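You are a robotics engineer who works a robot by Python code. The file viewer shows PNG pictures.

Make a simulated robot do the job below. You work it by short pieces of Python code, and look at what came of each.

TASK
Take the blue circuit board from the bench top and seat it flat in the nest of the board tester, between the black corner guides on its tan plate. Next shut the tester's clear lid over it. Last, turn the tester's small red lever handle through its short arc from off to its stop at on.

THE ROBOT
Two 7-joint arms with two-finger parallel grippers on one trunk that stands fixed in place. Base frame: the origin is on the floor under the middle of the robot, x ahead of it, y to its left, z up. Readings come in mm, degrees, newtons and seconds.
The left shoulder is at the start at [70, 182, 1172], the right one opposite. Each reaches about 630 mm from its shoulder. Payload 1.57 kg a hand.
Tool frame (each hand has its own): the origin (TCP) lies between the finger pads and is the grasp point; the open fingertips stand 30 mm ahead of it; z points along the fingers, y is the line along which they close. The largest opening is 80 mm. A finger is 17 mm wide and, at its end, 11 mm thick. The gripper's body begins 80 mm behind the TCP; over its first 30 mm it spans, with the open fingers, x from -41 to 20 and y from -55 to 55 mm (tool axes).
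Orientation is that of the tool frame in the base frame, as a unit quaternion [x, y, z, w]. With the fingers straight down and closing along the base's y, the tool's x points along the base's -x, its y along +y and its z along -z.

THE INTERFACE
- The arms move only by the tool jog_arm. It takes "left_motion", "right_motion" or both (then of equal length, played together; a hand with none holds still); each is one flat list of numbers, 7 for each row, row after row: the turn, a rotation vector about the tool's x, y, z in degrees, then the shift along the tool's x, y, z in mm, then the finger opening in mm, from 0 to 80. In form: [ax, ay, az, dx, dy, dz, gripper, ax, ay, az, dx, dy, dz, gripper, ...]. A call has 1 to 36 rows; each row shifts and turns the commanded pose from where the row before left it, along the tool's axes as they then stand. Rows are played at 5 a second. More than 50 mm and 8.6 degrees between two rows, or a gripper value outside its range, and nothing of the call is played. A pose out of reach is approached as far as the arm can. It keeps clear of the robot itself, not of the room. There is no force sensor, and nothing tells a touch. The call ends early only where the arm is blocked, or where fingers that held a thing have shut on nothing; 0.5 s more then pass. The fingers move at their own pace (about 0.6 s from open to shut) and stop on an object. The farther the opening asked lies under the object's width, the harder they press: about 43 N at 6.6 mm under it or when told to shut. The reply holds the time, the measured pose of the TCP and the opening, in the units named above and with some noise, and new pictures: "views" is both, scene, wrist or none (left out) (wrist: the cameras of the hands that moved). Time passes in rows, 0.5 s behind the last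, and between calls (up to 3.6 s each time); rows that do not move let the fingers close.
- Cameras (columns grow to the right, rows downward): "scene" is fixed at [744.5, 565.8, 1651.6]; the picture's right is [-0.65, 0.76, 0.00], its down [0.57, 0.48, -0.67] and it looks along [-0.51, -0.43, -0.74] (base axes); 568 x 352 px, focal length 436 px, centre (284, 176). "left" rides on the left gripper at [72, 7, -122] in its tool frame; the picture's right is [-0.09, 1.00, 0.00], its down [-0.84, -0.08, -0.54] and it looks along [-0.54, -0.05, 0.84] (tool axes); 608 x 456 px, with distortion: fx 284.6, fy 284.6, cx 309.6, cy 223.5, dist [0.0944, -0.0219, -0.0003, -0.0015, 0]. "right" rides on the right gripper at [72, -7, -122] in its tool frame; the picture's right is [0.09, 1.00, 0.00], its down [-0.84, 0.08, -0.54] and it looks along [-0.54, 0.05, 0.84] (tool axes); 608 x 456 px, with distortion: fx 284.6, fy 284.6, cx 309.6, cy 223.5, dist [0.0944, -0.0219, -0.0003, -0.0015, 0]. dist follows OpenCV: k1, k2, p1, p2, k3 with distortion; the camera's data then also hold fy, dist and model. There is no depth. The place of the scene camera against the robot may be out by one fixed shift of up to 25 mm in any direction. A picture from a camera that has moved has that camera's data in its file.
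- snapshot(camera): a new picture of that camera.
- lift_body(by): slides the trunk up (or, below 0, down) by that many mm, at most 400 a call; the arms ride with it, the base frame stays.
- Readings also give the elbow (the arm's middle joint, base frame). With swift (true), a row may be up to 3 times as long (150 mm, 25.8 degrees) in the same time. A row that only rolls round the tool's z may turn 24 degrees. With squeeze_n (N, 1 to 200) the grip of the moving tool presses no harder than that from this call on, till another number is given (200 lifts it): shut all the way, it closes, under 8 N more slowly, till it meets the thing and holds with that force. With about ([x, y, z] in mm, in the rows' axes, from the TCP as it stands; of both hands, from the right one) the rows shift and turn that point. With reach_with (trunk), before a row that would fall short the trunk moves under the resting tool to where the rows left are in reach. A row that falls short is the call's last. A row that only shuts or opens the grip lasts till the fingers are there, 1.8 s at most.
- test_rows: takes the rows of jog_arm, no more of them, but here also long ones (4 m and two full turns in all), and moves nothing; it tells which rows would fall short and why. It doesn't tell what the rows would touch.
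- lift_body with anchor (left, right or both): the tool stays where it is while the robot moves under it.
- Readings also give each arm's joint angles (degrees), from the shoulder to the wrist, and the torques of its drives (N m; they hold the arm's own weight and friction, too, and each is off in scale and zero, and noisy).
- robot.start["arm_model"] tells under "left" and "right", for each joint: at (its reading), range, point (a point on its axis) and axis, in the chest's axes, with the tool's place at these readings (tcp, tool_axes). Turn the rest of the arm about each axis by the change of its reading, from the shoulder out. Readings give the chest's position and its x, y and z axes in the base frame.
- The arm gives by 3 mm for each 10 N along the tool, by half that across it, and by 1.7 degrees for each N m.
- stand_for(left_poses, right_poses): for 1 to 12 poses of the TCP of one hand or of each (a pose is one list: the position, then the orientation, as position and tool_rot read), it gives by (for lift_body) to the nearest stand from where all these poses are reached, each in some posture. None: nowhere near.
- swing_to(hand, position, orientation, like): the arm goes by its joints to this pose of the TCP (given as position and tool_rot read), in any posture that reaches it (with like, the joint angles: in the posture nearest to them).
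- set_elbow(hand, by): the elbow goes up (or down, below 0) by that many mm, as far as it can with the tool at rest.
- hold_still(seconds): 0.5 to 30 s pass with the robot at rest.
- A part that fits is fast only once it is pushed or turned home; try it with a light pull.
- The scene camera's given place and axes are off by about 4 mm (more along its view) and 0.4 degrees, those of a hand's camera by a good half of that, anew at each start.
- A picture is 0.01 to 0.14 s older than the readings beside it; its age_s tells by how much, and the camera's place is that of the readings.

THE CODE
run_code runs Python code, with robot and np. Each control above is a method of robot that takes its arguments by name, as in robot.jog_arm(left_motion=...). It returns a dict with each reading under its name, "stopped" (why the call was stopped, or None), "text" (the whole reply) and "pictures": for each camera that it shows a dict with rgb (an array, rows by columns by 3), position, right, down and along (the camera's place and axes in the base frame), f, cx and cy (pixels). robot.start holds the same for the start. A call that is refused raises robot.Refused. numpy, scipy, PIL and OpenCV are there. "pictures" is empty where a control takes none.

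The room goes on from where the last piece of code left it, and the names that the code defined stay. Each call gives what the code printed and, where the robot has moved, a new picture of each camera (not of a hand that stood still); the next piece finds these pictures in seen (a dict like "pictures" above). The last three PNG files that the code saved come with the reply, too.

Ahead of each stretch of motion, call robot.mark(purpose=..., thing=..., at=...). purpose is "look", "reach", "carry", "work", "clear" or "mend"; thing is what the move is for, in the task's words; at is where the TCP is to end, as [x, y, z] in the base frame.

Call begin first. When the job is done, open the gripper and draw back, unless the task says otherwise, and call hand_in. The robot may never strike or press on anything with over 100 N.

Request:
begin()

```text
The code runs in /workdir/runs/start0.
time_s: 0.0
left_position: [213.3, 251.8, 1224.5]
left_tool_rot: [0.0, 1.0, 0.0, 0.0]
left_gripper_width: 80.3
left_joint angles: [11.8, 134.1, 31.3, 99.3, -33.1, 115.0, -148.6]
left_joint torques: [2.03, 2.7, 1.45, -1.95, 0.02, -0.01, 0.02]
left_elbow: [57.4, 330.9, 1332.8]
right_position: [346.1, -253.2, 1172.9]
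right_tool_rot: [0.0, 1.0, 0.0, 0.0]
right_gripper_width: 79.8
right_joint angles: [137.4, 48.4, -106.1, 79.2, -62.7, 115.2, -147.5]
right_joint torques: [4.88, -1.84, 2.19, -1.13, -0.03, 0.04, -0.06]
right_elbow: [183.2, -331.0, 1286.9]
trunk travel left (down, up): [-810.0, 130.0]
chest position: [2.3, 0.1, 1172.9]
chest axes: [[1.0, 0.0, -0.0016], [0.0, 1.0, -0.0001], [0.0016, 0.0001, 1.0]]
at 0 s; pictures: scene, right, left
```

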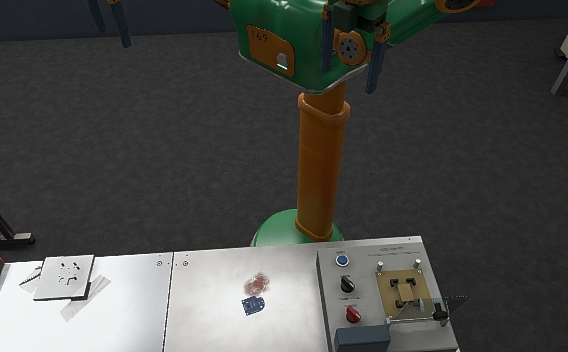

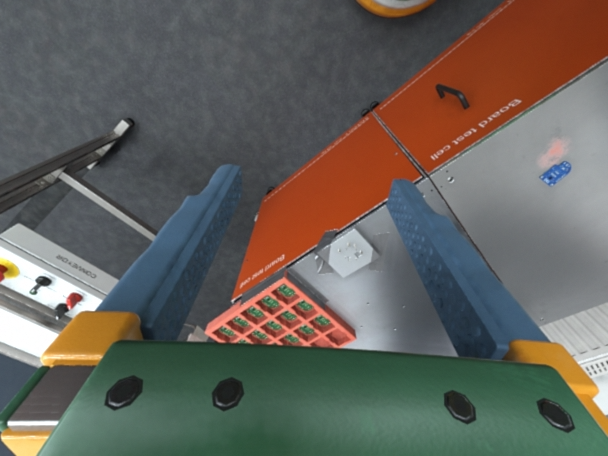

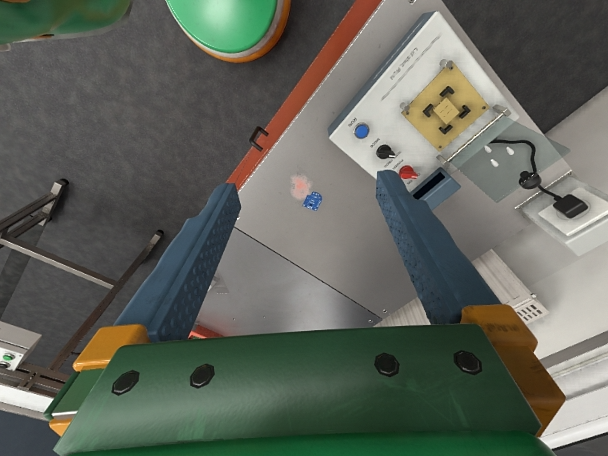

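```python
from PIL import Image
import cv2
st=robot.start
print(st.keys())
for k,p in st['pictures'].items():
    print(k,{a:b for a,b in p.items() if a!='rgb'})
print(st['arm_model'])
def crop(p,box,s,name):
    im=Image.fromarray(p['rgb'] if isinstance(p,dict) else p).crop(box)
    im=im.resize((int(im.width*s),int(im.height*s)),Image.BICUBIC); im.save(name)
P0=st['pictures']
crop(P0['scene'],(220,220,490,352),5,'a.png')
crop(P0['left'],(280,0,608,260),4,'b.png')
```

```text
dict_keys(['stopped', 'text', 'time_s', 'left_position', 'left_tool_rot', 'left_gripper_width', 'left_joint angles', 'left_joint torques', 'left_elbow', 'right_position', 'right_tool_rot', 'right_gripper_width', 'right_joint angles', 'right_joint torques', 'right_elbow', 'trunk travel left (down, up)', 'chest position', 'chest axes', 'pictures', 'arm_model'])
scene {'position': array([ 744.5,  565.8, 1651.6]), 'right': array([-0.6488,  0.761 ,  0.    ]), 'down': array([ 0.5665,  0.4829, -0.6677]), 'along': array([-0.5081, -0.4332, -0.7444]), 'f': 436.1, 'cx': 284.0, 'cy': 176.0, 'age_s': 0.08}
right {'position': array([ 274. , -258.9, 1295.5]), 'right': array([-9.130e-02,  9.959e-01, -2.000e-04]), 'down': array([0.8378, 0.0769, 0.5406]), 'along': array([ 0.5384,  0.0493, -0.8412]), 'f': 284.6, 'cx': 309.6, 'cy': 223.5, 'fy': 284.6, 'dist': array([ 0.0944, -0.0219, -0.0003, -0.0015,  0.    ]), 'model': 'radial', 'age_s': 0.044}
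left {'position': array([ 141.1,  258.7, 1345.3]), 'right': array([ 9.140e-02,  9.958e-01, -4.000e-04]), 'down': array([ 0.8371, -0.0765,  0.5417]), 'along': array([ 0.5394, -0.0499, -0.8406]), 'f': 284.6, 'cx': 309.6, 'cy': 223.5, 'fy': 284.6, 'dist': array([ 0.0944, -0.0219, -0.0003, -0.0015,  0.    ]), 'model': 'radial', 'age_s': 0.034}
{'left': {'at': [11.79, 134.08, 31.28, 99.26, -33.12, 114.98, -148.58], 'range': [[-66.0, 170.0], [-23.0, 147.0], [-147.0, 147.0], [2.0, 144.0], [-164.0, 164.0], [-115.0, 115.0], [-172.0, 172.0]], 'point': [[68.1, 129.7, -0.1], [68.1, 182.0, -0.1], [58.7, 229.0, 44.5], [53.8, 330.8, 160.7], [103.2, 314.9, 205.1], [209.2, 250.2, 263.3], [209.3, 250.1, 208.3]], 'axis': [[0.0, -1.0, -0.0001], [0.9786, 0.0, 0.206], [0.1433, -0.7183, -0.6808], [0.6345, 0.5946, -0.4938], [-0.7727, 0.4721, -0.4244], [0.5209, 0.8536, 0.0011], [-0.0026, 0.0003, 1.0]], 'slides': [False, False, False, False, False, False, False], 'tcp': [209.7, 250.1, 53.3], 'tool_axes': [[-1.0, -0.0004, -0.0026], [-0.0004, 1.0, -0.0003], [0.0026, -0.0003, -1.0]]}, 'right': {'at': [137.37, 48.44, -106.1, 79.21, -62.66, 115.21, -147.49], 'range': [[-66.0, 170.0], [-23.0, 147.0], [-147.0, 147.0], [2.0, 144.0], [-164.0, 164.0], [-115.0, 115.0], [-172.0, 172.0]], 'point': [[68.1, -129.9, -0.1], [68.1, -182.1, -0.1], [97.5, -231.1, 31.9], [181.5, -331.3, 114.3], [237.6, -319.0, 151.2], [342.1, -252.4, 209.9], [342.2, -252.4, 154.9]], 'axis': [[0.0, -1.0, -0.0001], [0.7369, 0.0, -0.676], [0.4485, -0.7483, 0.4888], [-0.5677, 0.1839, 0.8024], [0.7621, 0.4861, 0.4278], [-0.5373, 0.8434, -0.0011], [0.0024, 0.0002, -1.0]], 'slides': [False, False, False, False, False, False, False], 'tcp': [342.6, -252.4, -0.1], 'tool_axes': [[-1.0, 0.0002, -0.0024], [0.0002, 1.0, 0.0002], [0.0024, 0.0002,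 -1.0]]}}
at 0 s; pictures: a.png, b.png
```

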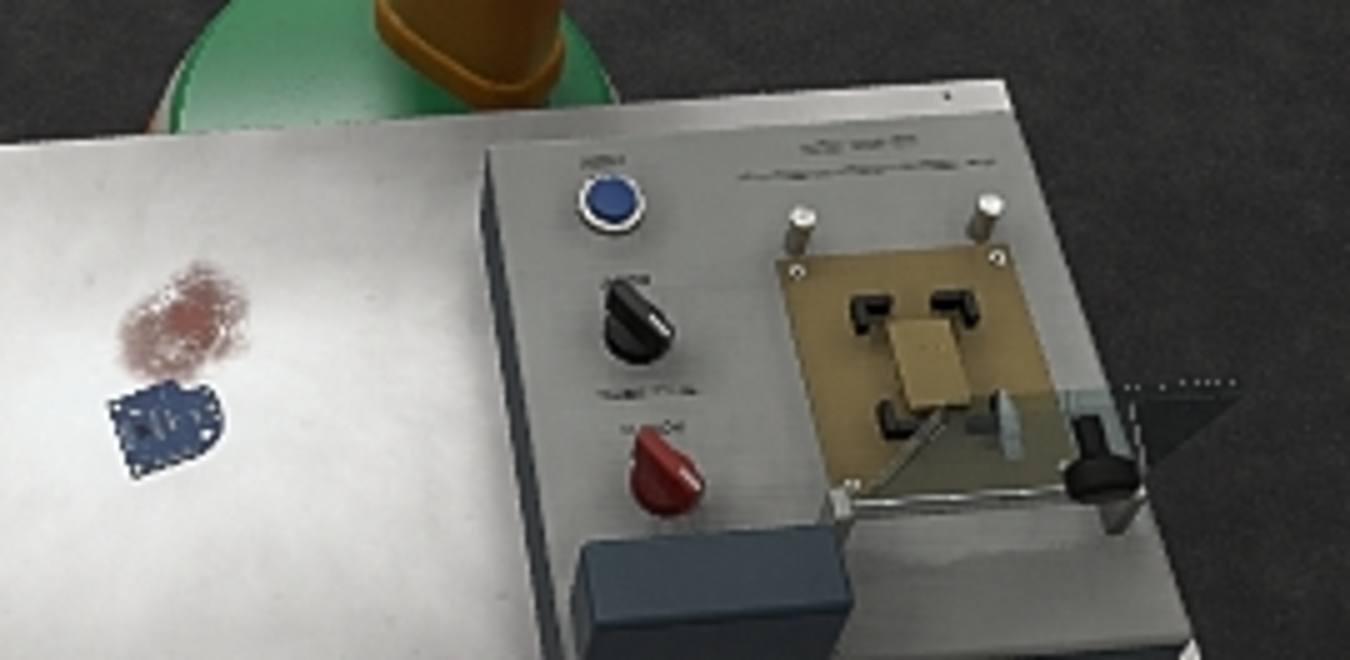

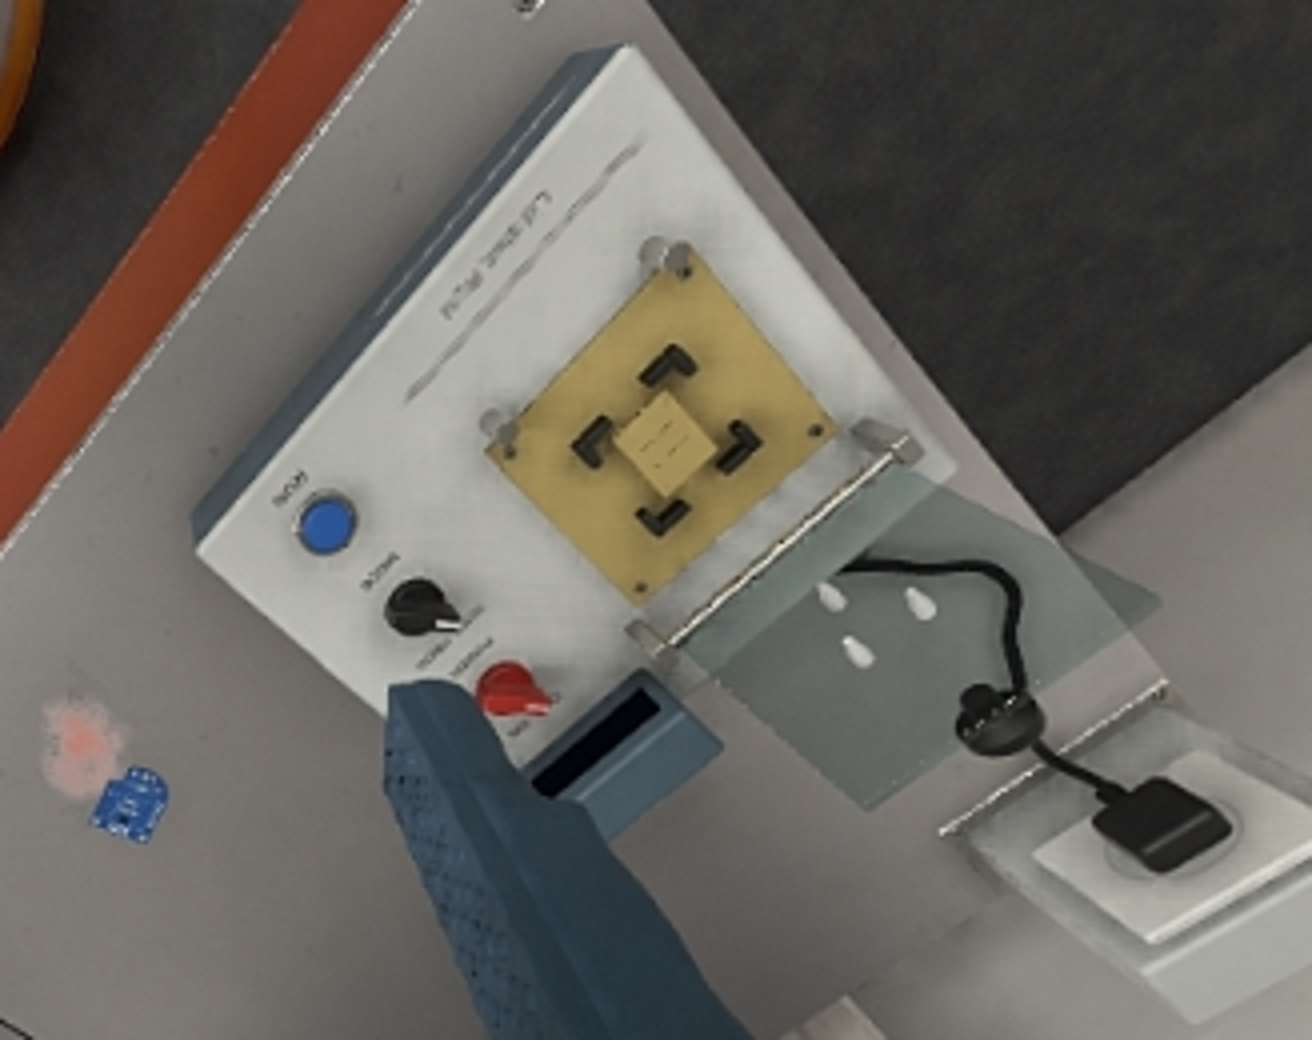

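```python
from scipy.spatial.transform import Rotation as Rot
from scipy.optimize import least_squares
np.set_printoptions(precision=2,suppress=True,linewidth=160)
def Kd(p):
    K=np.array([[p['f'],0,p['cx']],[0,p.get('fy',p['f']),p['cy']],[0,0,1.]])
    return K,np.array(p.get('dist',np.zeros(5)),float)
def Rc(p):
    M=np.array([p['right'],p['down'],p['along']],float).T
    u,s,v=np.linalg.svd(M); return u@v
def ray(p,uv):
    K,d=Kd(p)
    n=cv2.undistortPointsIter(np.array(uv,float).reshape(-1,1,2),K,d,None,None,(3,50,1e-10)).reshape(-1,2)
    r=np.c_[n,np.ones(len(n))]@Rc(p).T
    r/=np.linalg.norm(r,axis=1)[:,None]
    return r[0] if np.ndim(uv)==1 else r
def proj(p,X):
    K,d=Kd(p)
    Xc=(np.atleast_2d(X)-p['position'])@Rc(p)
    uv=cv2.projectPoints(Xc.reshape(-1,1,3).astype(float),np.zeros(3),np.zeros(3),K,d)[0].reshape(-1,2)
    return uv[0] if np.ndim(X)==1 else uv
def onz(p,uv,z):
    r=ray(p,uv); t=(z-p['position'][2])/r[...,2]
    return p['position']+r*np.asarray(t)[...,None]
def tri(obs):
    A=np.zeros((3,3));b=np.zeros(3)
    for p,uv in obs:
        r=ray(p,uv);M=np.eye(3)-np.outer(r,r);A+=M;b+=M@p['position']
    X=np.linalg.solve(A,b)
    return X,[np.round(proj(p,X)-uv,1).tolist() for p,uv in obs]
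def snap(cam,n=6):
    ps=[robot.snapshot(camera=cam)['pictures'][cam] for i in range(n)]
    q=dict(ps[-1]); q['rgb']=np.clip(np.mean([p['rgb'].astype(float) for p in ps],0)+.5,0,255).astype(np.uint8)
    for k in ['position','right','down','along']: q[k]=np.mean([p[k] for p in ps],0)
    return q
from PIL import ImageDraw
def cropg(p,box,s,name,step=10,pts=None,gain=1.0,gam=1.0):
    a=p['rgb'] if isinstance(p,dict) else p
    a=np.clip(255*(a/255.)**gam*gain,0,255).astype(np.uint8)
    im=Image.fromarray(a).crop(box)
    im=im.resize((int(im.width*s),int(im.height*s)),Image.BICUBIC)
    d=ImageDraw.Draw(im)
    for x in range((box[0]//step+1)*step,box[2],step):
        X=(x-box[0]+.5)*s; d.line([(X,0),(X,8)],fill=(255,255,0)); d.text((X+2,8),str(x),fill=(255,255,0))
    for y in range((box[1]//step+1)*step,box[3],step):
        Y=(y-box[1]+.5)*s; d.line([(0,Y),(8,Y)],fill=(255,255,0)); d.text((10,Y-5),str(y),fill=(255,255,0))
    if pts is not None:
        for u,v in np.atleast_2d(pts):
            X=(u-box[0]+.5)*s;Y=(v-box[1]+.5)*s
            d.ellipse([X-2,Y-2,X+2,Y+2],fill=(255,0,255))
    im.save(name)
def unc(box,s,XY):
    return np.array(XY,float)/s-.5+np.array(box[:2])
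S0=snap('scene');L0=snap('left');R0=snap('right')
bs=(220,220,490,352);bl=(280,0,608,260)
pairs={'board':((167,428),(131,805)),'bluebtn':((612,199),(326,524)),
'plate_a':((777,261),(485,452)),'plate_b':((1007,245),(694,243)),'screw_a':((797,271),(510,453)),'screw_b':((997,257),(685,271)),'screw_c':((852,486),(640,587)),
'box_a':((487,150),(198,550)),'box_b':((1010,112),(632,46)),'box_c':((1190,640),(957,467)),
'ped_a':((889,322),(613,440)),'ped_b':((948,318),(668,389)),'ped_c':((970,401),(719,446)),'ped_d':((909,407),(664,497)),
'knob':((1102,470),(1000,722)),'lidcorner':((1243,385),(1162,603)),'redtip':((695,478),(545,708))}
for k,(a,b) in pairs.items():
    print(k,*tri([(S0,unc(bs,5,a)),(L0,unc(bl,4,b))]))
print(tri([(R0,np.array([555.5,173.5])),(L0,unc(bl,4,(131,805)))]))
cropg(S0,(320,240,480,352),8,'a.png');cropg(L0,(410,40,590,220),7,'b.png');cropg(R0,(510,130,600,210),10,'c.png')
```

```text
board [461.86 235.11 746.61] [[0.1, 0.0], [-0.1, 0.1]]
bluebtn [285.94 337.83 827.76] [[-0.7, -0.1], [0.7, -0.5]]
plate_a [263.57 406.72 823.35] [[-1.3, -0.1], [1.6, -1.0]]
plate_b [195.74 477.72 826.25] [[-1.6, 0.1], [2.3, -1.5]]
screw_a [264.25 416.34 826.84] [[-1.4, -0.1], [1.7, -1.0]]
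screw_b [204.36 476.75 826.59] [[-1.9, 0.1], [2.7, -1.8]]
screw_c [329.61 482.69 822.47] [[-2.0, -0.2], [2.2, -1.1]]
box_a [295.37 279.74 818.  ] [[0.1, 0.0], [-0.2, 0.1]]
box_b [132.9  445.23 823.47] [[-1.7, 0.1], [2.6, -2.1]]
box_c [294.89 611.69 812.13] [[-2.6, 0.1], [3.4, -1.6]]
ped_a [262.54 457.92 830.33] [[-1.9, -0.1], [2.4, -1.4]]
ped_b [245.39 476.03 831.01] [[-1.7, -0.0], [2.3, -1.4]]
ped_c [270.69 501.45 828.78] [[-1.6, -0.0], [2.0, -1.1]]
ped_d [288.92 483.51 828.36] [[-1.8, -0.1], [2.2, -1.2]]
knob [341.84 555.61 960.79] [[-3.1, 0.1], [4.3, -1.5]]
lidcorner [295.65 577.4  978.51] [[-3.4, 0.4], [5.8, -2.2]]
redtip [375.87 438.21 843.98] [[-1.1, -0.2], [1.1, -0.5]]
(array([459.83, 235.98, 754.62]), [[-0.0, -1.1], [0.2, 0.9]])
at 0 s; pictures: a.png, b.png, c.png
```

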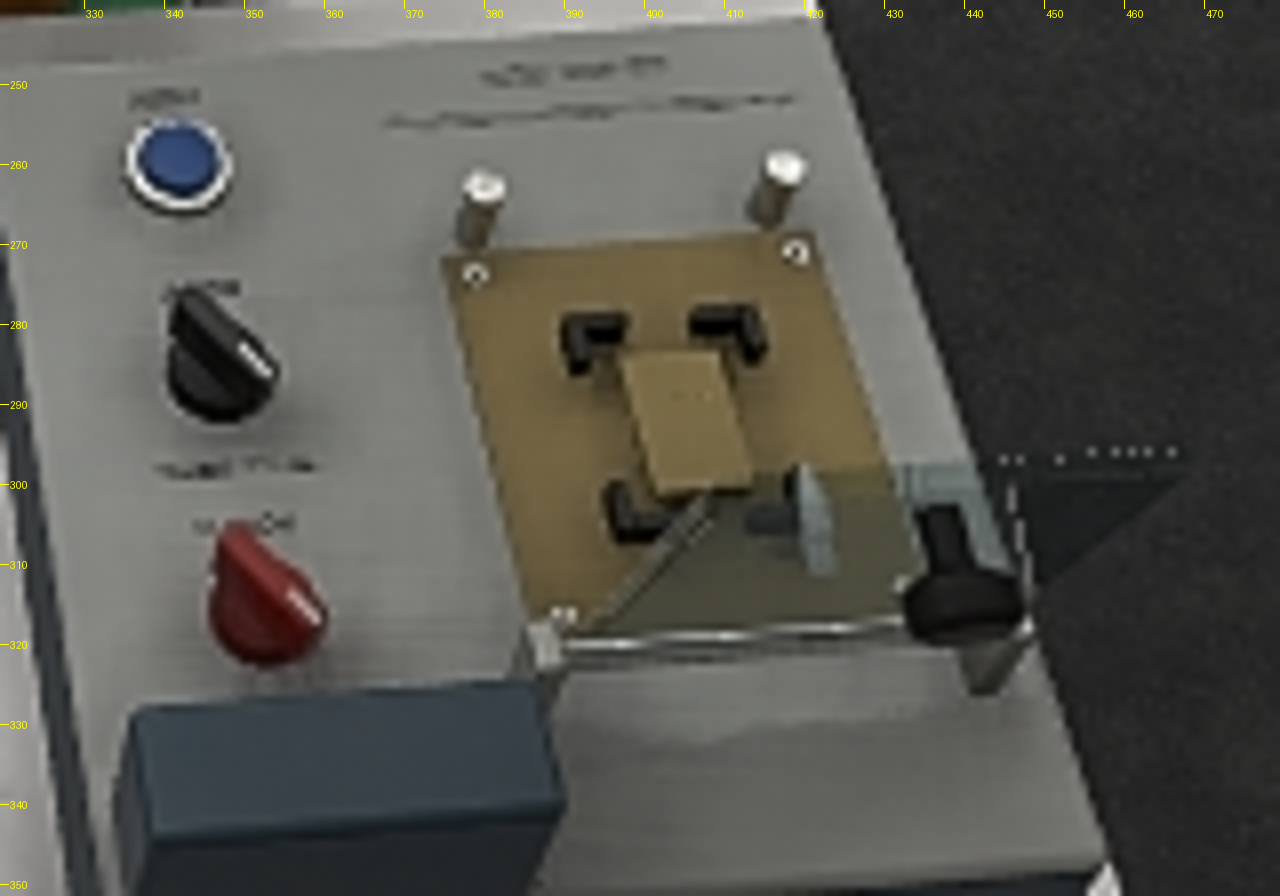

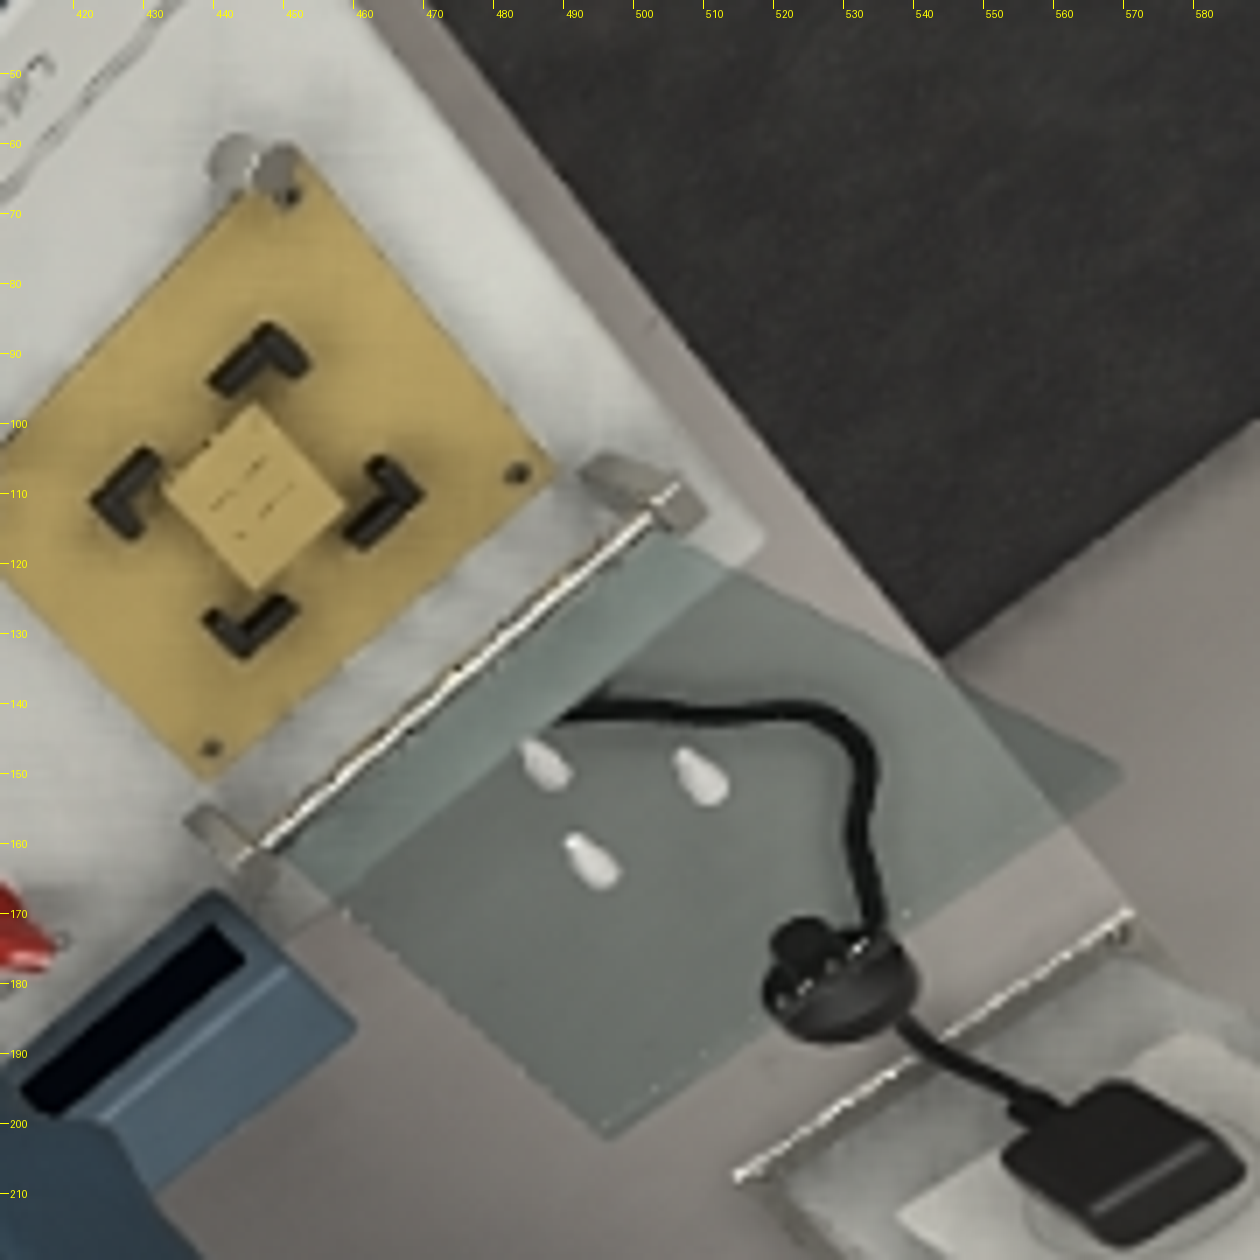

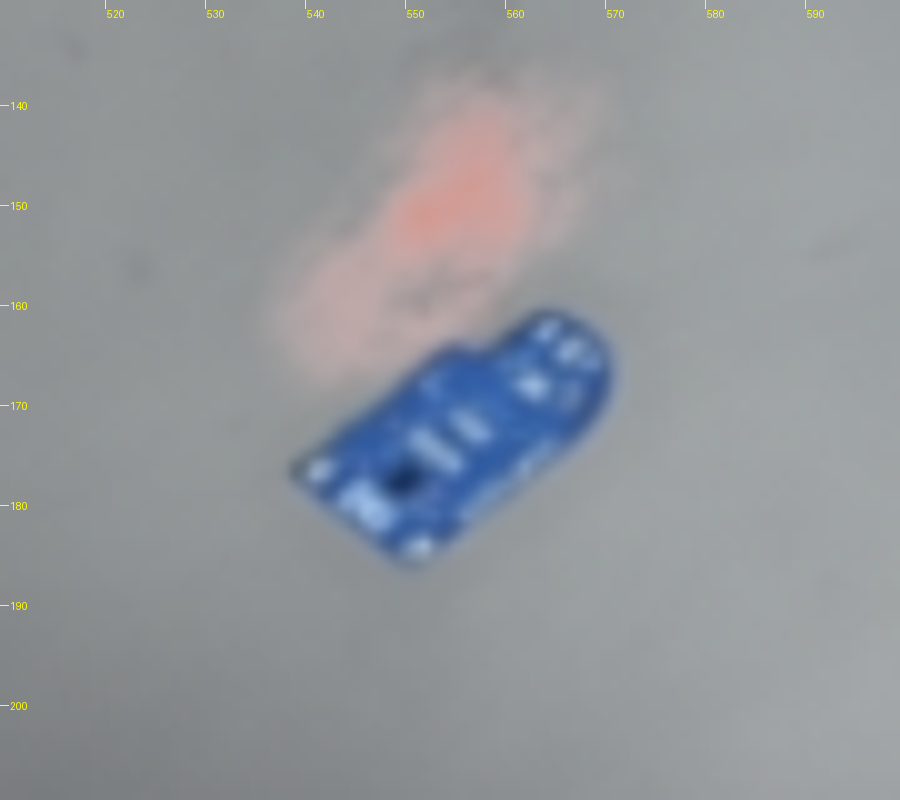

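```python
def rect(p,c,z,half=50,s=6,ang=0,name=None,step=10,gain=1,gam=1,pts=None):
    # top view: picture up = direction ang (deg from base x), picture left = ang+90
    a=np.radians(ang);e1=np.array([np.cos(a),np.sin(a),0]);e2=np.array([-np.sin(a),np.cos(a),0])
    return plane(p,np.array([c[0],c[1],z]),-e2,-e1,half,s,name,step,gain,gam,pts)
def plane(p,o,er,ed,half=50,s=6,name=None,step=10,gain=1,gam=1,pts=None):
    n=int(2*half*s);g=(np.arange(n)+.5)/s-half
    U,V=np.meshgrid(g,g)
    X=o+U.reshape(-1,1)*er+V.reshape(-1,1)*ed
    K,d=Kd(p);Xc=(X-p['position'])@Rc(p);x=Xc[:,0]/Xc[:,2];y=Xc[:,1]/Xc[:,2];r2=x*x+y*y
    k=1+d[0]*r2+d[1]*r2*r2
    u=(x*k+2*d[2]*x*y+d[3]*(r2+2*x*x))*K[0,0]+K[0,2];v=(y*k+d[2]*(r2+2*y*y)+2*d[3]*x*y)*K[1,1]+K[1,2]
    im=cv2.remap(p['rgb'],u.reshape(n,n).astype(np.float32),v.reshape(n,n).astype(np.float32),cv2.INTER_CUBIC)
    im=np.clip(255*(im/255.)**gam*gain,0,255).astype(np.uint8)
    im=Image.fromarray(im);dr=ImageDraw.Draw(im)
    if step:
        ts=np.arange(-(half//step)*step,half+1,step)
        for t in ts:
            T=(t+half)*s;dr.text((T+2,0),str(int(t)),fill=(255,255,0));dr.text((0,T),str(int(t)),fill=(255,255,0))
            for t2 in ts:
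                T2=(t2+half)*s;dr.ellipse([T-1,T2-1,T+1,T2+1],fill=(255,0,0))
    if pts is not None:
        for q in np.atleast_2d(pts):
            T=((q-o)@er+half)*s;T2=((q-o)@ed+half)*s;dr.ellipse([T-2,T2-2,T+2,T2+2],fill=(0,255,0))
    if name: im.save(name)
    return im
def hcat(ims,name):
    W=sum(i.width for i in ims);H=max(i.height for i in ims);o=Image.new('RGB',(W,H));x=0
    for i in ims:o.paste(i,(x,0));x+=i.width
    o.save(name)
hcat([rect(p,(460,236),752,40,6) for p in (S0,L0,R0)],'a.png')
hcat([rect(p,(267,480),830,60,6,ang=45) for p in (S0,L0)],'b.png')
hcat([rect(p,(330,400),822,250,1.5,ang=0,step=50) for p in (S0,L0)],'c.png')
```

```text
at 0 s; pictures: a.png, b.png, c.png
```

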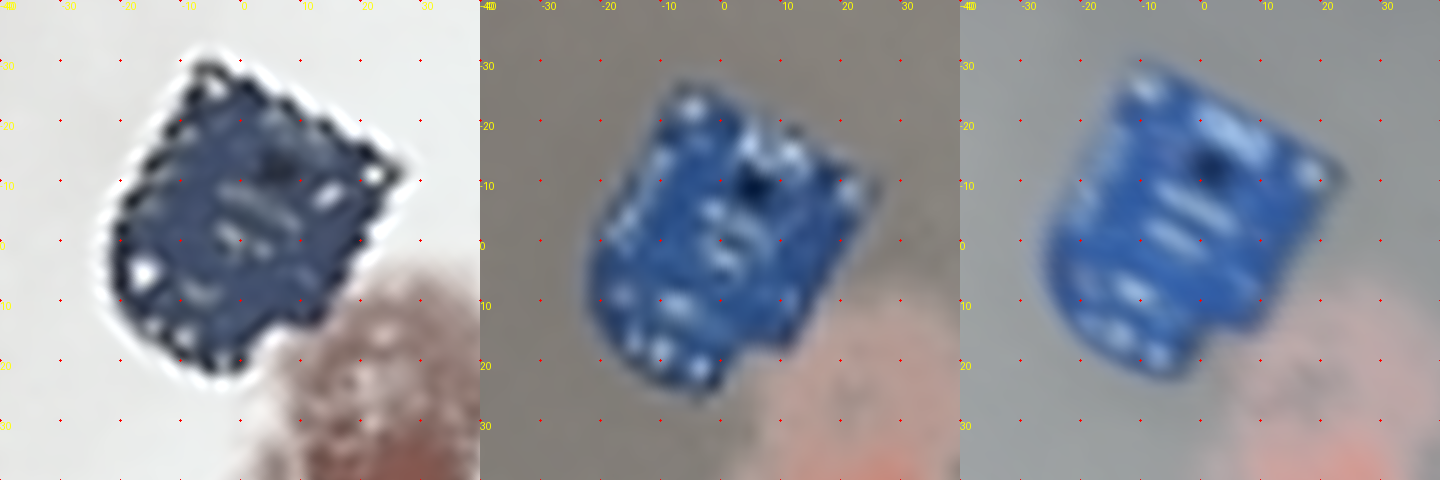

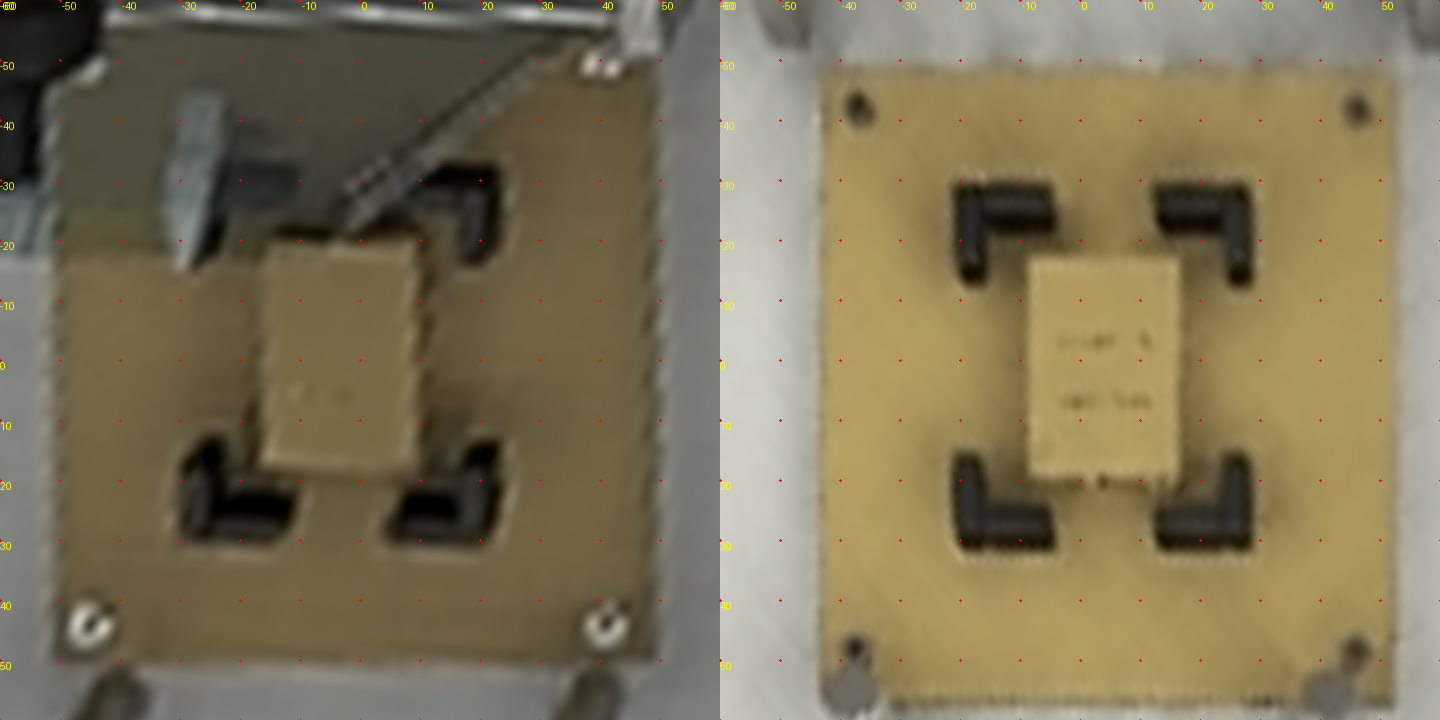

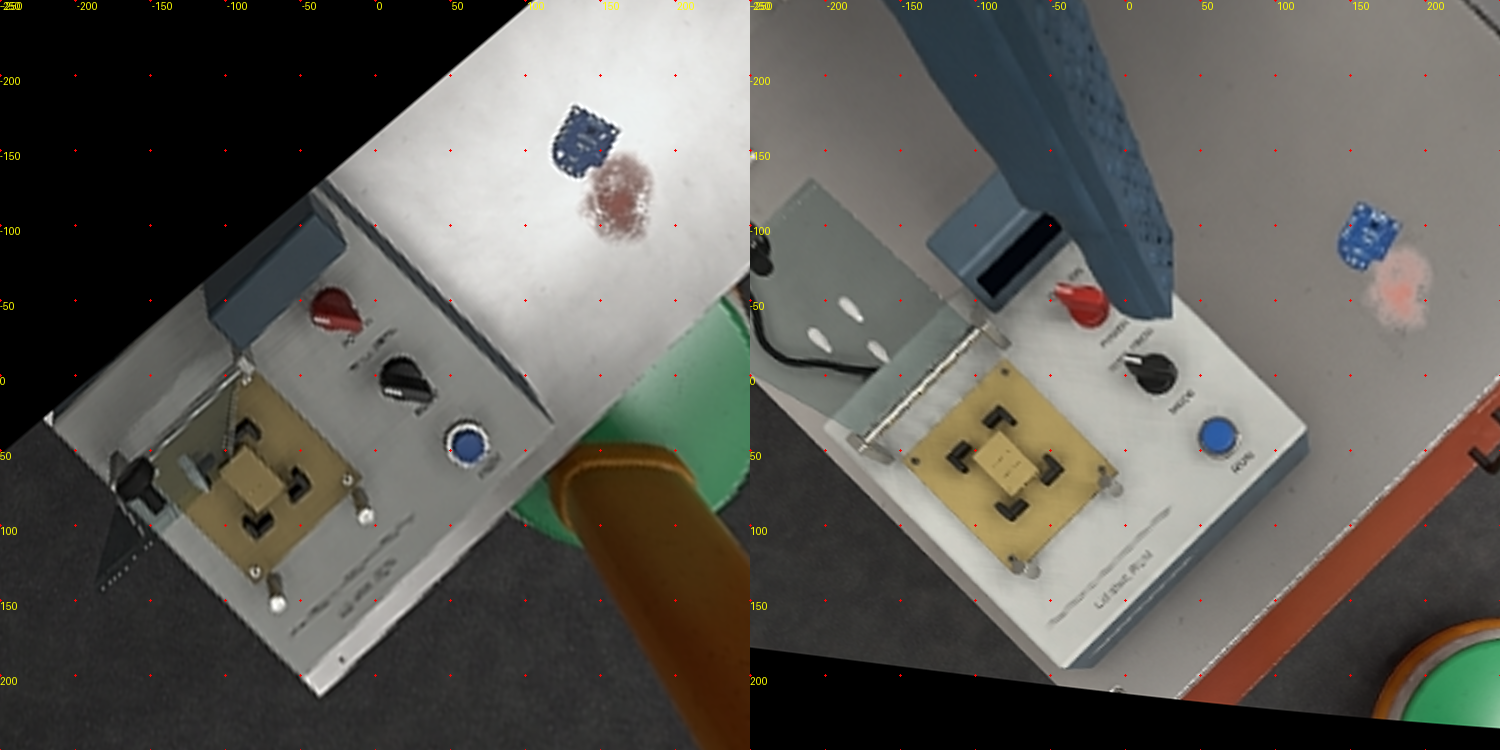

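```python
def Rtool(head,tilt=0,roll=0):
    # heading of tool -x (deg); tilt>0: fingers lean forward along the heading
    return Rot.from_euler('z',head,degrees=True)*Rot.from_euler('y',-tilt,degrees=True)*Rot.from_euler('x',roll,degrees=True)*Rot.from_quat([0,1,0,0])
def pose(p,R): return list(map(float,p))+list(map(float,R.as_quat()))
AM=st['arm_model']['left']
def fk(q,chest):
    R=np.eye(3);t=np.zeros(3);pts=[]
    for i in range(7):
        a=np.array(AM['axis'][i]);a=a/np.linalg.norm(a);p=np.array(AM['point'][i])
        pts.append(R@p+t+chest)
        Ri=Rot.from_rotvec(a*np.radians(q[i]-AM['at'][i])).as_matrix()
        t=R@(p-Ri@p)+t;R=R@Ri
    return R@np.array(AM['tcp'])+t+chest,R@np.array(AM['tool_axes']).T,np.array(pts)
rng_=np.array(AM['range'])
def ik(p,R,chest,q0):
    def f(q):
        P,M,_=fk(q,chest)
        return np.r_[P-p,200*Rot.from_matrix(M@R.as_matrix().T).as_rotvec(),0.02*(q-q0)]
    s=least_squares(f,np.clip(q0,rng_[:,0]+.1,rng_[:,1]-.1),bounds=(rng_[:,0],rng_[:,1]))
    return s.x,np.linalg.norm(s.fun[:6])
print(Rtool(45,30).apply([0,0,1]))
ps=[((460,236,860),Rtool(-27)),((460,236,781),Rtool(-27)),((400,300,930),Rtool(0)),((265,477,920),Rtool(45)),((265,477,858),Rtool(45)),((340,550,975),Rtool(45,0)),((225,435,880),Rtool(45,60)),((370,420,865),Rtool(90)),((370,420,865),Rtool(0))]
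for P in ps: print(P[0],robot.stand_for(left_poses=[pose(*P)])['text'])
print(robot.stand_for(left_poses=[pose(*P) for P in ps])['text'])
for dz in (0,-100,-150,-200,-250):
    q=np.array(AM['at']);print(dz)
    for P in ps:
        q,e=ik(np.array(P[0]),P[1],np.array([2.3,0,1172.9+dz]),q);print('  ',P[0],q.round(0),round(e,1),fk(q,np.array([2.3,0,1172.9+dz]))[2][3].round(0))
```

```text
[ 0.35  0.35 -0.87]
(460, 236, 860) by: -100.0
(460, 236, 781) by: -200.0
(400, 300, 930) by: 0.0
(265, 477, 920) by: 0.0
(265, 477, 858) by: -100.0
(340, 550, 975) by: None
(225, 435, 880) by: 0.0
(370, 420, 865) by: -100.0
(370, 420, 865) by: -100.0
by: None
0
   (460, 236, 860) [ -66.  147.   25.   87.  -65.   36. -172.] 55.4 [ 251.  293. 1231.]
   (460, 236, 781) [ -66.  147.   14.   93.  -65.   20. -172.] 105.4 [ 249.  296. 1229.]
   (400, 300, 930) [ -57.  142.   18.   80.  -46.   53. -171.] 0.0 [ 230.  311. 1251.]
   (265, 477, 920) [ -30.  120.  -27.   77.  -37.   48. -169.] 0.0 [ 137.  376. 1251.]
   (265, 477, 858) [ -53.  115.  -12.   71.  -35.   41. -170.] 0.0 [ 154.  382. 1209.]
   (340, 550, 975) [ -66.  115.   37.   33.  -61.   77. -172.] 28.7 [ 173.  374. 1199.]
   (225, 435, 880) [ -39.   -7.   46.  127. -164.   34. -172.] 1.8 [-54. 171. 992.]
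   (370, 420, 865) [  40.   35.   14.   54. -164.  103. -121.] 0.1 [ 200.  312. 1052.]
   (370, 420, 865) [  83.   68. -107.   72.  -90.   65. -172.] 25.1 [ 170.  377. 1153.]
-100
   (460, 236, 860) [ -66.  145.   46.   77.  -68.   65. -172.] 29.9 [ 249.  292. 1136.]
   (460, 236, 781) [ -66.  147.   28.   85.  -65.   41. -172.] 46.0 [ 251.  292. 1132.]
   (400, 300, 930) [ -44.  138.   27.   77.  -50.   74. -169.] 0.0 [ 202.  320. 1181.]
   (265, 477, 920) [  -7.  124.  -29.   76.  -45.   70. -164.] 0.0 [ 103.  368. 1185.]
   (265, 477, 858) [ -13.  118.  -28.   79.  -49.   60. -162.] 0.0 [ 111.  380. 1158.]
   (340, 550, 975) [ -58.  117.   65.   27.  -89.   97. -172.] 36.3 [ 175.  367. 1127.]
   (225, 435, 880) [ -46.    6.   57.  144. -154.   53. -159.] 16.5 [-76. 225. 915.]
   (370, 420, 865) [  52.   52.  -11.   62. -136.  115. -107.] 0.1 [ 193.  351. 1004.]
   (370, 420, 865) [ 100.   73. -104.   77.  -90.   85. -172.] 24.5 [ 156.  384. 1083.]
-150
   (460, 236, 860) [ -66.  142.   60.   74.  -73.   79. -172.] 29.4 [ 244.  300. 1088.]
   (460, 236, 781) [ -66.  147.   39.   79.  -66.   56. -172.] 32.4 [ 252.  289. 1085.]
   (400, 300, 930) [ -43.  137.   38.   70.  -55.   88. -169.] 0.0 [ 198.  321. 1134.]
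   (265, 477, 920) [   2.  118.  -15.   70.  -59.   89. -159.] 0.0 [  89.  377. 1123.]
   (265, 477, 858) [   3.  113.  -23.   77.  -63.   78. -156.] 0.0 [  86.  387. 1100.]
   (340, 550, 975) [ -48.  120.   59.   26.  -89.  102. -172.] 46.5 [ 172.  361. 1099.]
   (225, 435, 880) [ -45.   19.   76.  144. -133.   68. -160.] 33.8 [-67. 272. 877.]
   (370, 420, 865) [  70.   60.  -37.   60. -119.  115. -101.] 0.1 [190. 365. 999.]
   (370, 420, 865) [ 108.   72. -101.   77.  -90.   95. -172.] 26.8 [ 155.  383. 1046.]
-200
   (460, 236, 860) [ -66.  142.   73.   71.  -77.   92. -172.] 32.2 [ 242.  300. 1042.]
   (460, 236, 781) [ -66.  144.   52.   76.  -70.   71. -172.] 29.3 [ 247.  296. 1037.]
   (400, 300, 930) [ -46.  138.   54.   59.  -61.  103. -170.] 0.0 [ 205.  314. 1085.]
   (265, 477, 920) [ -13.  107.   33.   60.  -85.  115. -157.] 0.0 [ 105.  387. 1043.]
   (265, 477, 858) [ -10.   93.   33.   72.  -94.  112. -152.] 0.0 [ 93. 399. 993.]
   (340, 550, 975) [ -40.  124.   54.   25.  -90.  105. -172.] 60.2 [ 169.  352. 1070.]
   (225, 435, 880) [ -33.   36.   89.  144. -122.   96. -156.] 34.7 [-19. 329. 836.]
   (370, 420, 865) [ -66.  118.   80.   53.  -88.  106. -100.] 0.0 [ 183.  365. 1019.]
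   (370, 420, 865) [ -65.  110.   81.   74.  -90.  104. -172.] 31.2 [ 159.  379. 1011.]
-250
   (460, 236, 860) [ -66.  143.   86.   66.  -81.  103. -172.] 38.0 [243. 294. 998.]
   (460, 236, 781) [ -66.  142.   66.   73.  -74.   85. -172.] 30.2 [243. 301. 990.]
   (400, 300, 930) [ -48.  142.   68.   47.  -70.  115. -172.] 6.9 [ 214.  299. 1041.]
   (265, 477, 920) [ -17.  123.   23.   40.  -70.  115. -169.] 0.0 [ 127.  360. 1038.]
   (265, 477, 858) [  -5.  109.   18.   63.  -79.  109. -157.] 0.0 [ 98. 387. 997.]
   (340, 550, 975) [ -34.  128.   51.   24.  -90.  107. -172.] 77.3 [ 165.  343. 1039.]
   (225, 435, 880) [  82.  147.  -58.  144. -104.   60. -127.] 22.6 [-99. 317. 959.]
   (370, 420, 865) [ 118.   54.  -94.   38.  -95.  115. -107.] 0.1 [201. 345. 992.]
   (370, 420, 865) [ 123.   66.  -98.   70.  -90.  112. -172.] 38.2 [164. 373. 979.]
at 0 s; pictures: scene
```

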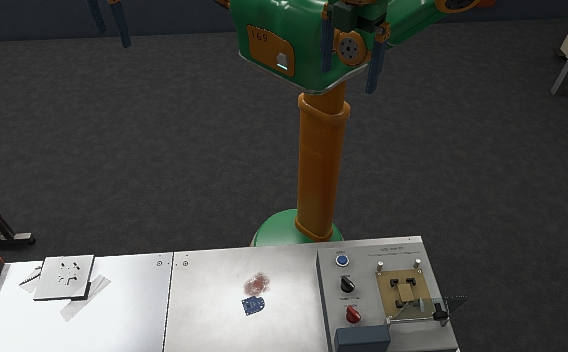

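```python
def Rn(head,tilt=0):
    # camera (tool +x) on the far side, along the heading; tilt>0: fingers lean forward
    return Rtool(head,tilt)*Rot.from_euler('z',180,degrees=True)
def tipto(p,R,d): return np.array(p,float)-R.apply([0,0,d])
ps=[((350,240,950),Rtool(80)),((460,236,860),Rn(-27)),((460,236,781),Rn(-27)),((400,300,930),Rn(0)),((265,477,920),Rn(45)),((265,477,858),Rn(45)),(tipto((340,552,960),Rn(45,20),20),Rn(45,20)),(tipto((230,440,880),Rn(45,20),20),Rn(45,20)),((370,420,865),Rn(75)),((370,420,865),Rn(15))]
print(robot.stand_for(left_poses=[pose(*P) for P in ps])['text'])
for dz in (-80,-120,-160):
    q=np.array(AM['at']);print(dz)
    for P in ps:
        ch=np.array([2.3,0,1172.9+dz])
        q,e=ik(np.array(P[0]),P[1],ch,q);J=fk(q,ch)[2];print('  ',np.round(P[0]),q.round(0),round(e,1),J[3].round(0),np.linalg.norm(J[5]-J[1]).round())
print(max(np.linalg.norm(np.subtract(*fk([0,90,0,a,0,0,0],np.zeros(3))[2][[5,1]])) for a in range(2,60)))
cropg(S0,(290,0,420,110),8,'a.png',gam=.7);cropg(S0,(70,0,150,60),12,'b.png',gam=.6);cropg(R0,(120,140,500,360),3.5,'c.png',step=20)
```

```text
by: None
-80
   [350 240 950] [-28. 147.  14. 104. -42.  60. -77.] 0.0 [ 176.  296. 1248.] 293.0
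   [460 236 860] [-66. 147.  37.  71. -55.  59.  -7.] 20.4 [ 252.  290. 1154.] 368.0
   [460 236 781] [-66. 147.  23.  83. -55.  36.  -4.] 53.1 [ 250.  294. 1151.] 344.0
   [400 300 930] [-44. 143.  17.  79. -43.  66.   7.] 0.0 [ 209.  309. 1207.] 353.0
   [265 477 920] [-13. 127. -32.  78. -37.  62.  11.] 0.0 [ 117.  363. 1208.] 355.0
   [265 477 858] [-23. 120. -29.  78. -40.  52.  13.] 0.0 [ 128.  376. 1178.] 354.0
   [335. 547. 979.] [-21. 127. -21.  58. -38.  58.   8.] 0.0 [ 135.  362. 1201.] 389.0
   [225. 435. 899.] [ -1. 147. -58. 127. -65.  10.  42.] 0.1 [  85.  317. 1265.] 228.0
   [370 420 865] [-54. 138.  -7.  62. -20.  56.  47.] 0.1 [ 215.  329. 1169.] 383.0
   [370 420 865] [-54. 133.   3.  62. -33.  59.  -6.] 0.0 [ 204.  342. 1162.] 383.0
-120
   [350 240 950] [-23. 147.  17. 100. -39.  69. -79.] 0.0 [ 163.  296. 1216.] 305.0
   [460 236 860] [-66. 147.  46.  65. -58.  71.  -8.] 11.5 [ 252.  287. 1117.] 379.0
   [460 236 781] [-66. 147.  30.  77. -54.  48.  -6.] 34.0 [ 251.  292. 1112.] 356.0
   [400 300 930] [-40. 141.  23.  75. -45.  76.   8.] 0.0 [ 200.  311. 1174.] 361.0
   [265 477 920] [ -6. 127. -28.  74. -43.  73.  14.] 0.0 [ 103.  363. 1173.] 362.0
   [265 477 858] [-11. 121. -29.  79. -47.  62.  17.] 0.0 [ 109.  376. 1149.] 354.0
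   [335. 547. 979.] [-21. 128. -14.  50. -42.  68.   7.] 0.0 [ 136.  359. 1166.] 400.0
   [225. 435. 899.] [ 17. 147. -56. 126. -64.  30.  39.] 0.0 [  30.  316. 1222.] 232.0
   [370 420 865] [-47. 139.  -9.  62. -22.  63.  48.] 0.1 [ 205.  327. 1148.] 383.0
   [370 420 865] [-47. 133.   2.  62. -35.  66.  -6.] 0.0 [ 195.  340. 1140.] 383.0
-160
   [350 240 950] [-21. 147.  21.  93. -38.  79. -81.] 0.0 [ 156.  294. 1181.] 321.0
   [460 236 860] [-66. 147.  56.  59. -63.  83.  -8.] 7.7 [ 252.  285. 1080.] 387.0
   [460 236 781] [-66. 147.  38.  71. -55.  60.  -7.] 20.1 [ 252.  290. 1074.] 368.0
   [400 300 930] [-40. 140.  32.  69. -49.  87.   8.] 0.0 [ 198.  312. 1135.] 373.0
   [265 477 920] [ -0. 122. -16.  69. -54.  88.  18.] 0.0 [  93.  370. 1124.] 372.0
   [265 477 858] [  1. 116. -24.  77. -58.  77.  22.] 0.0 [  89.  381. 1103.] 358.0
   [335. 547. 979.] [-26. 128.  -2.  35. -45.  80.   3.] 0.1 [ 149.  354. 1124.] 414.0
   [225. 435. 899.] [ 29. 147. -50. 122. -62.  47.  36.] 0.0 [  -1.  315. 1172.] 242.0
   [370 420 865] [-42. 141.  -9.  59. -22.  71.  48.] 0.1 [ 198.  323. 1123.] 388.0
   [370 420 865] [-41. 135.   1.  59. -34.  73.  -7.] 0.0 [ 190.  335. 1115.] 388.0
422.45414920377726
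at 0 s; pictures: scene, a.png, b.png, c.png
```

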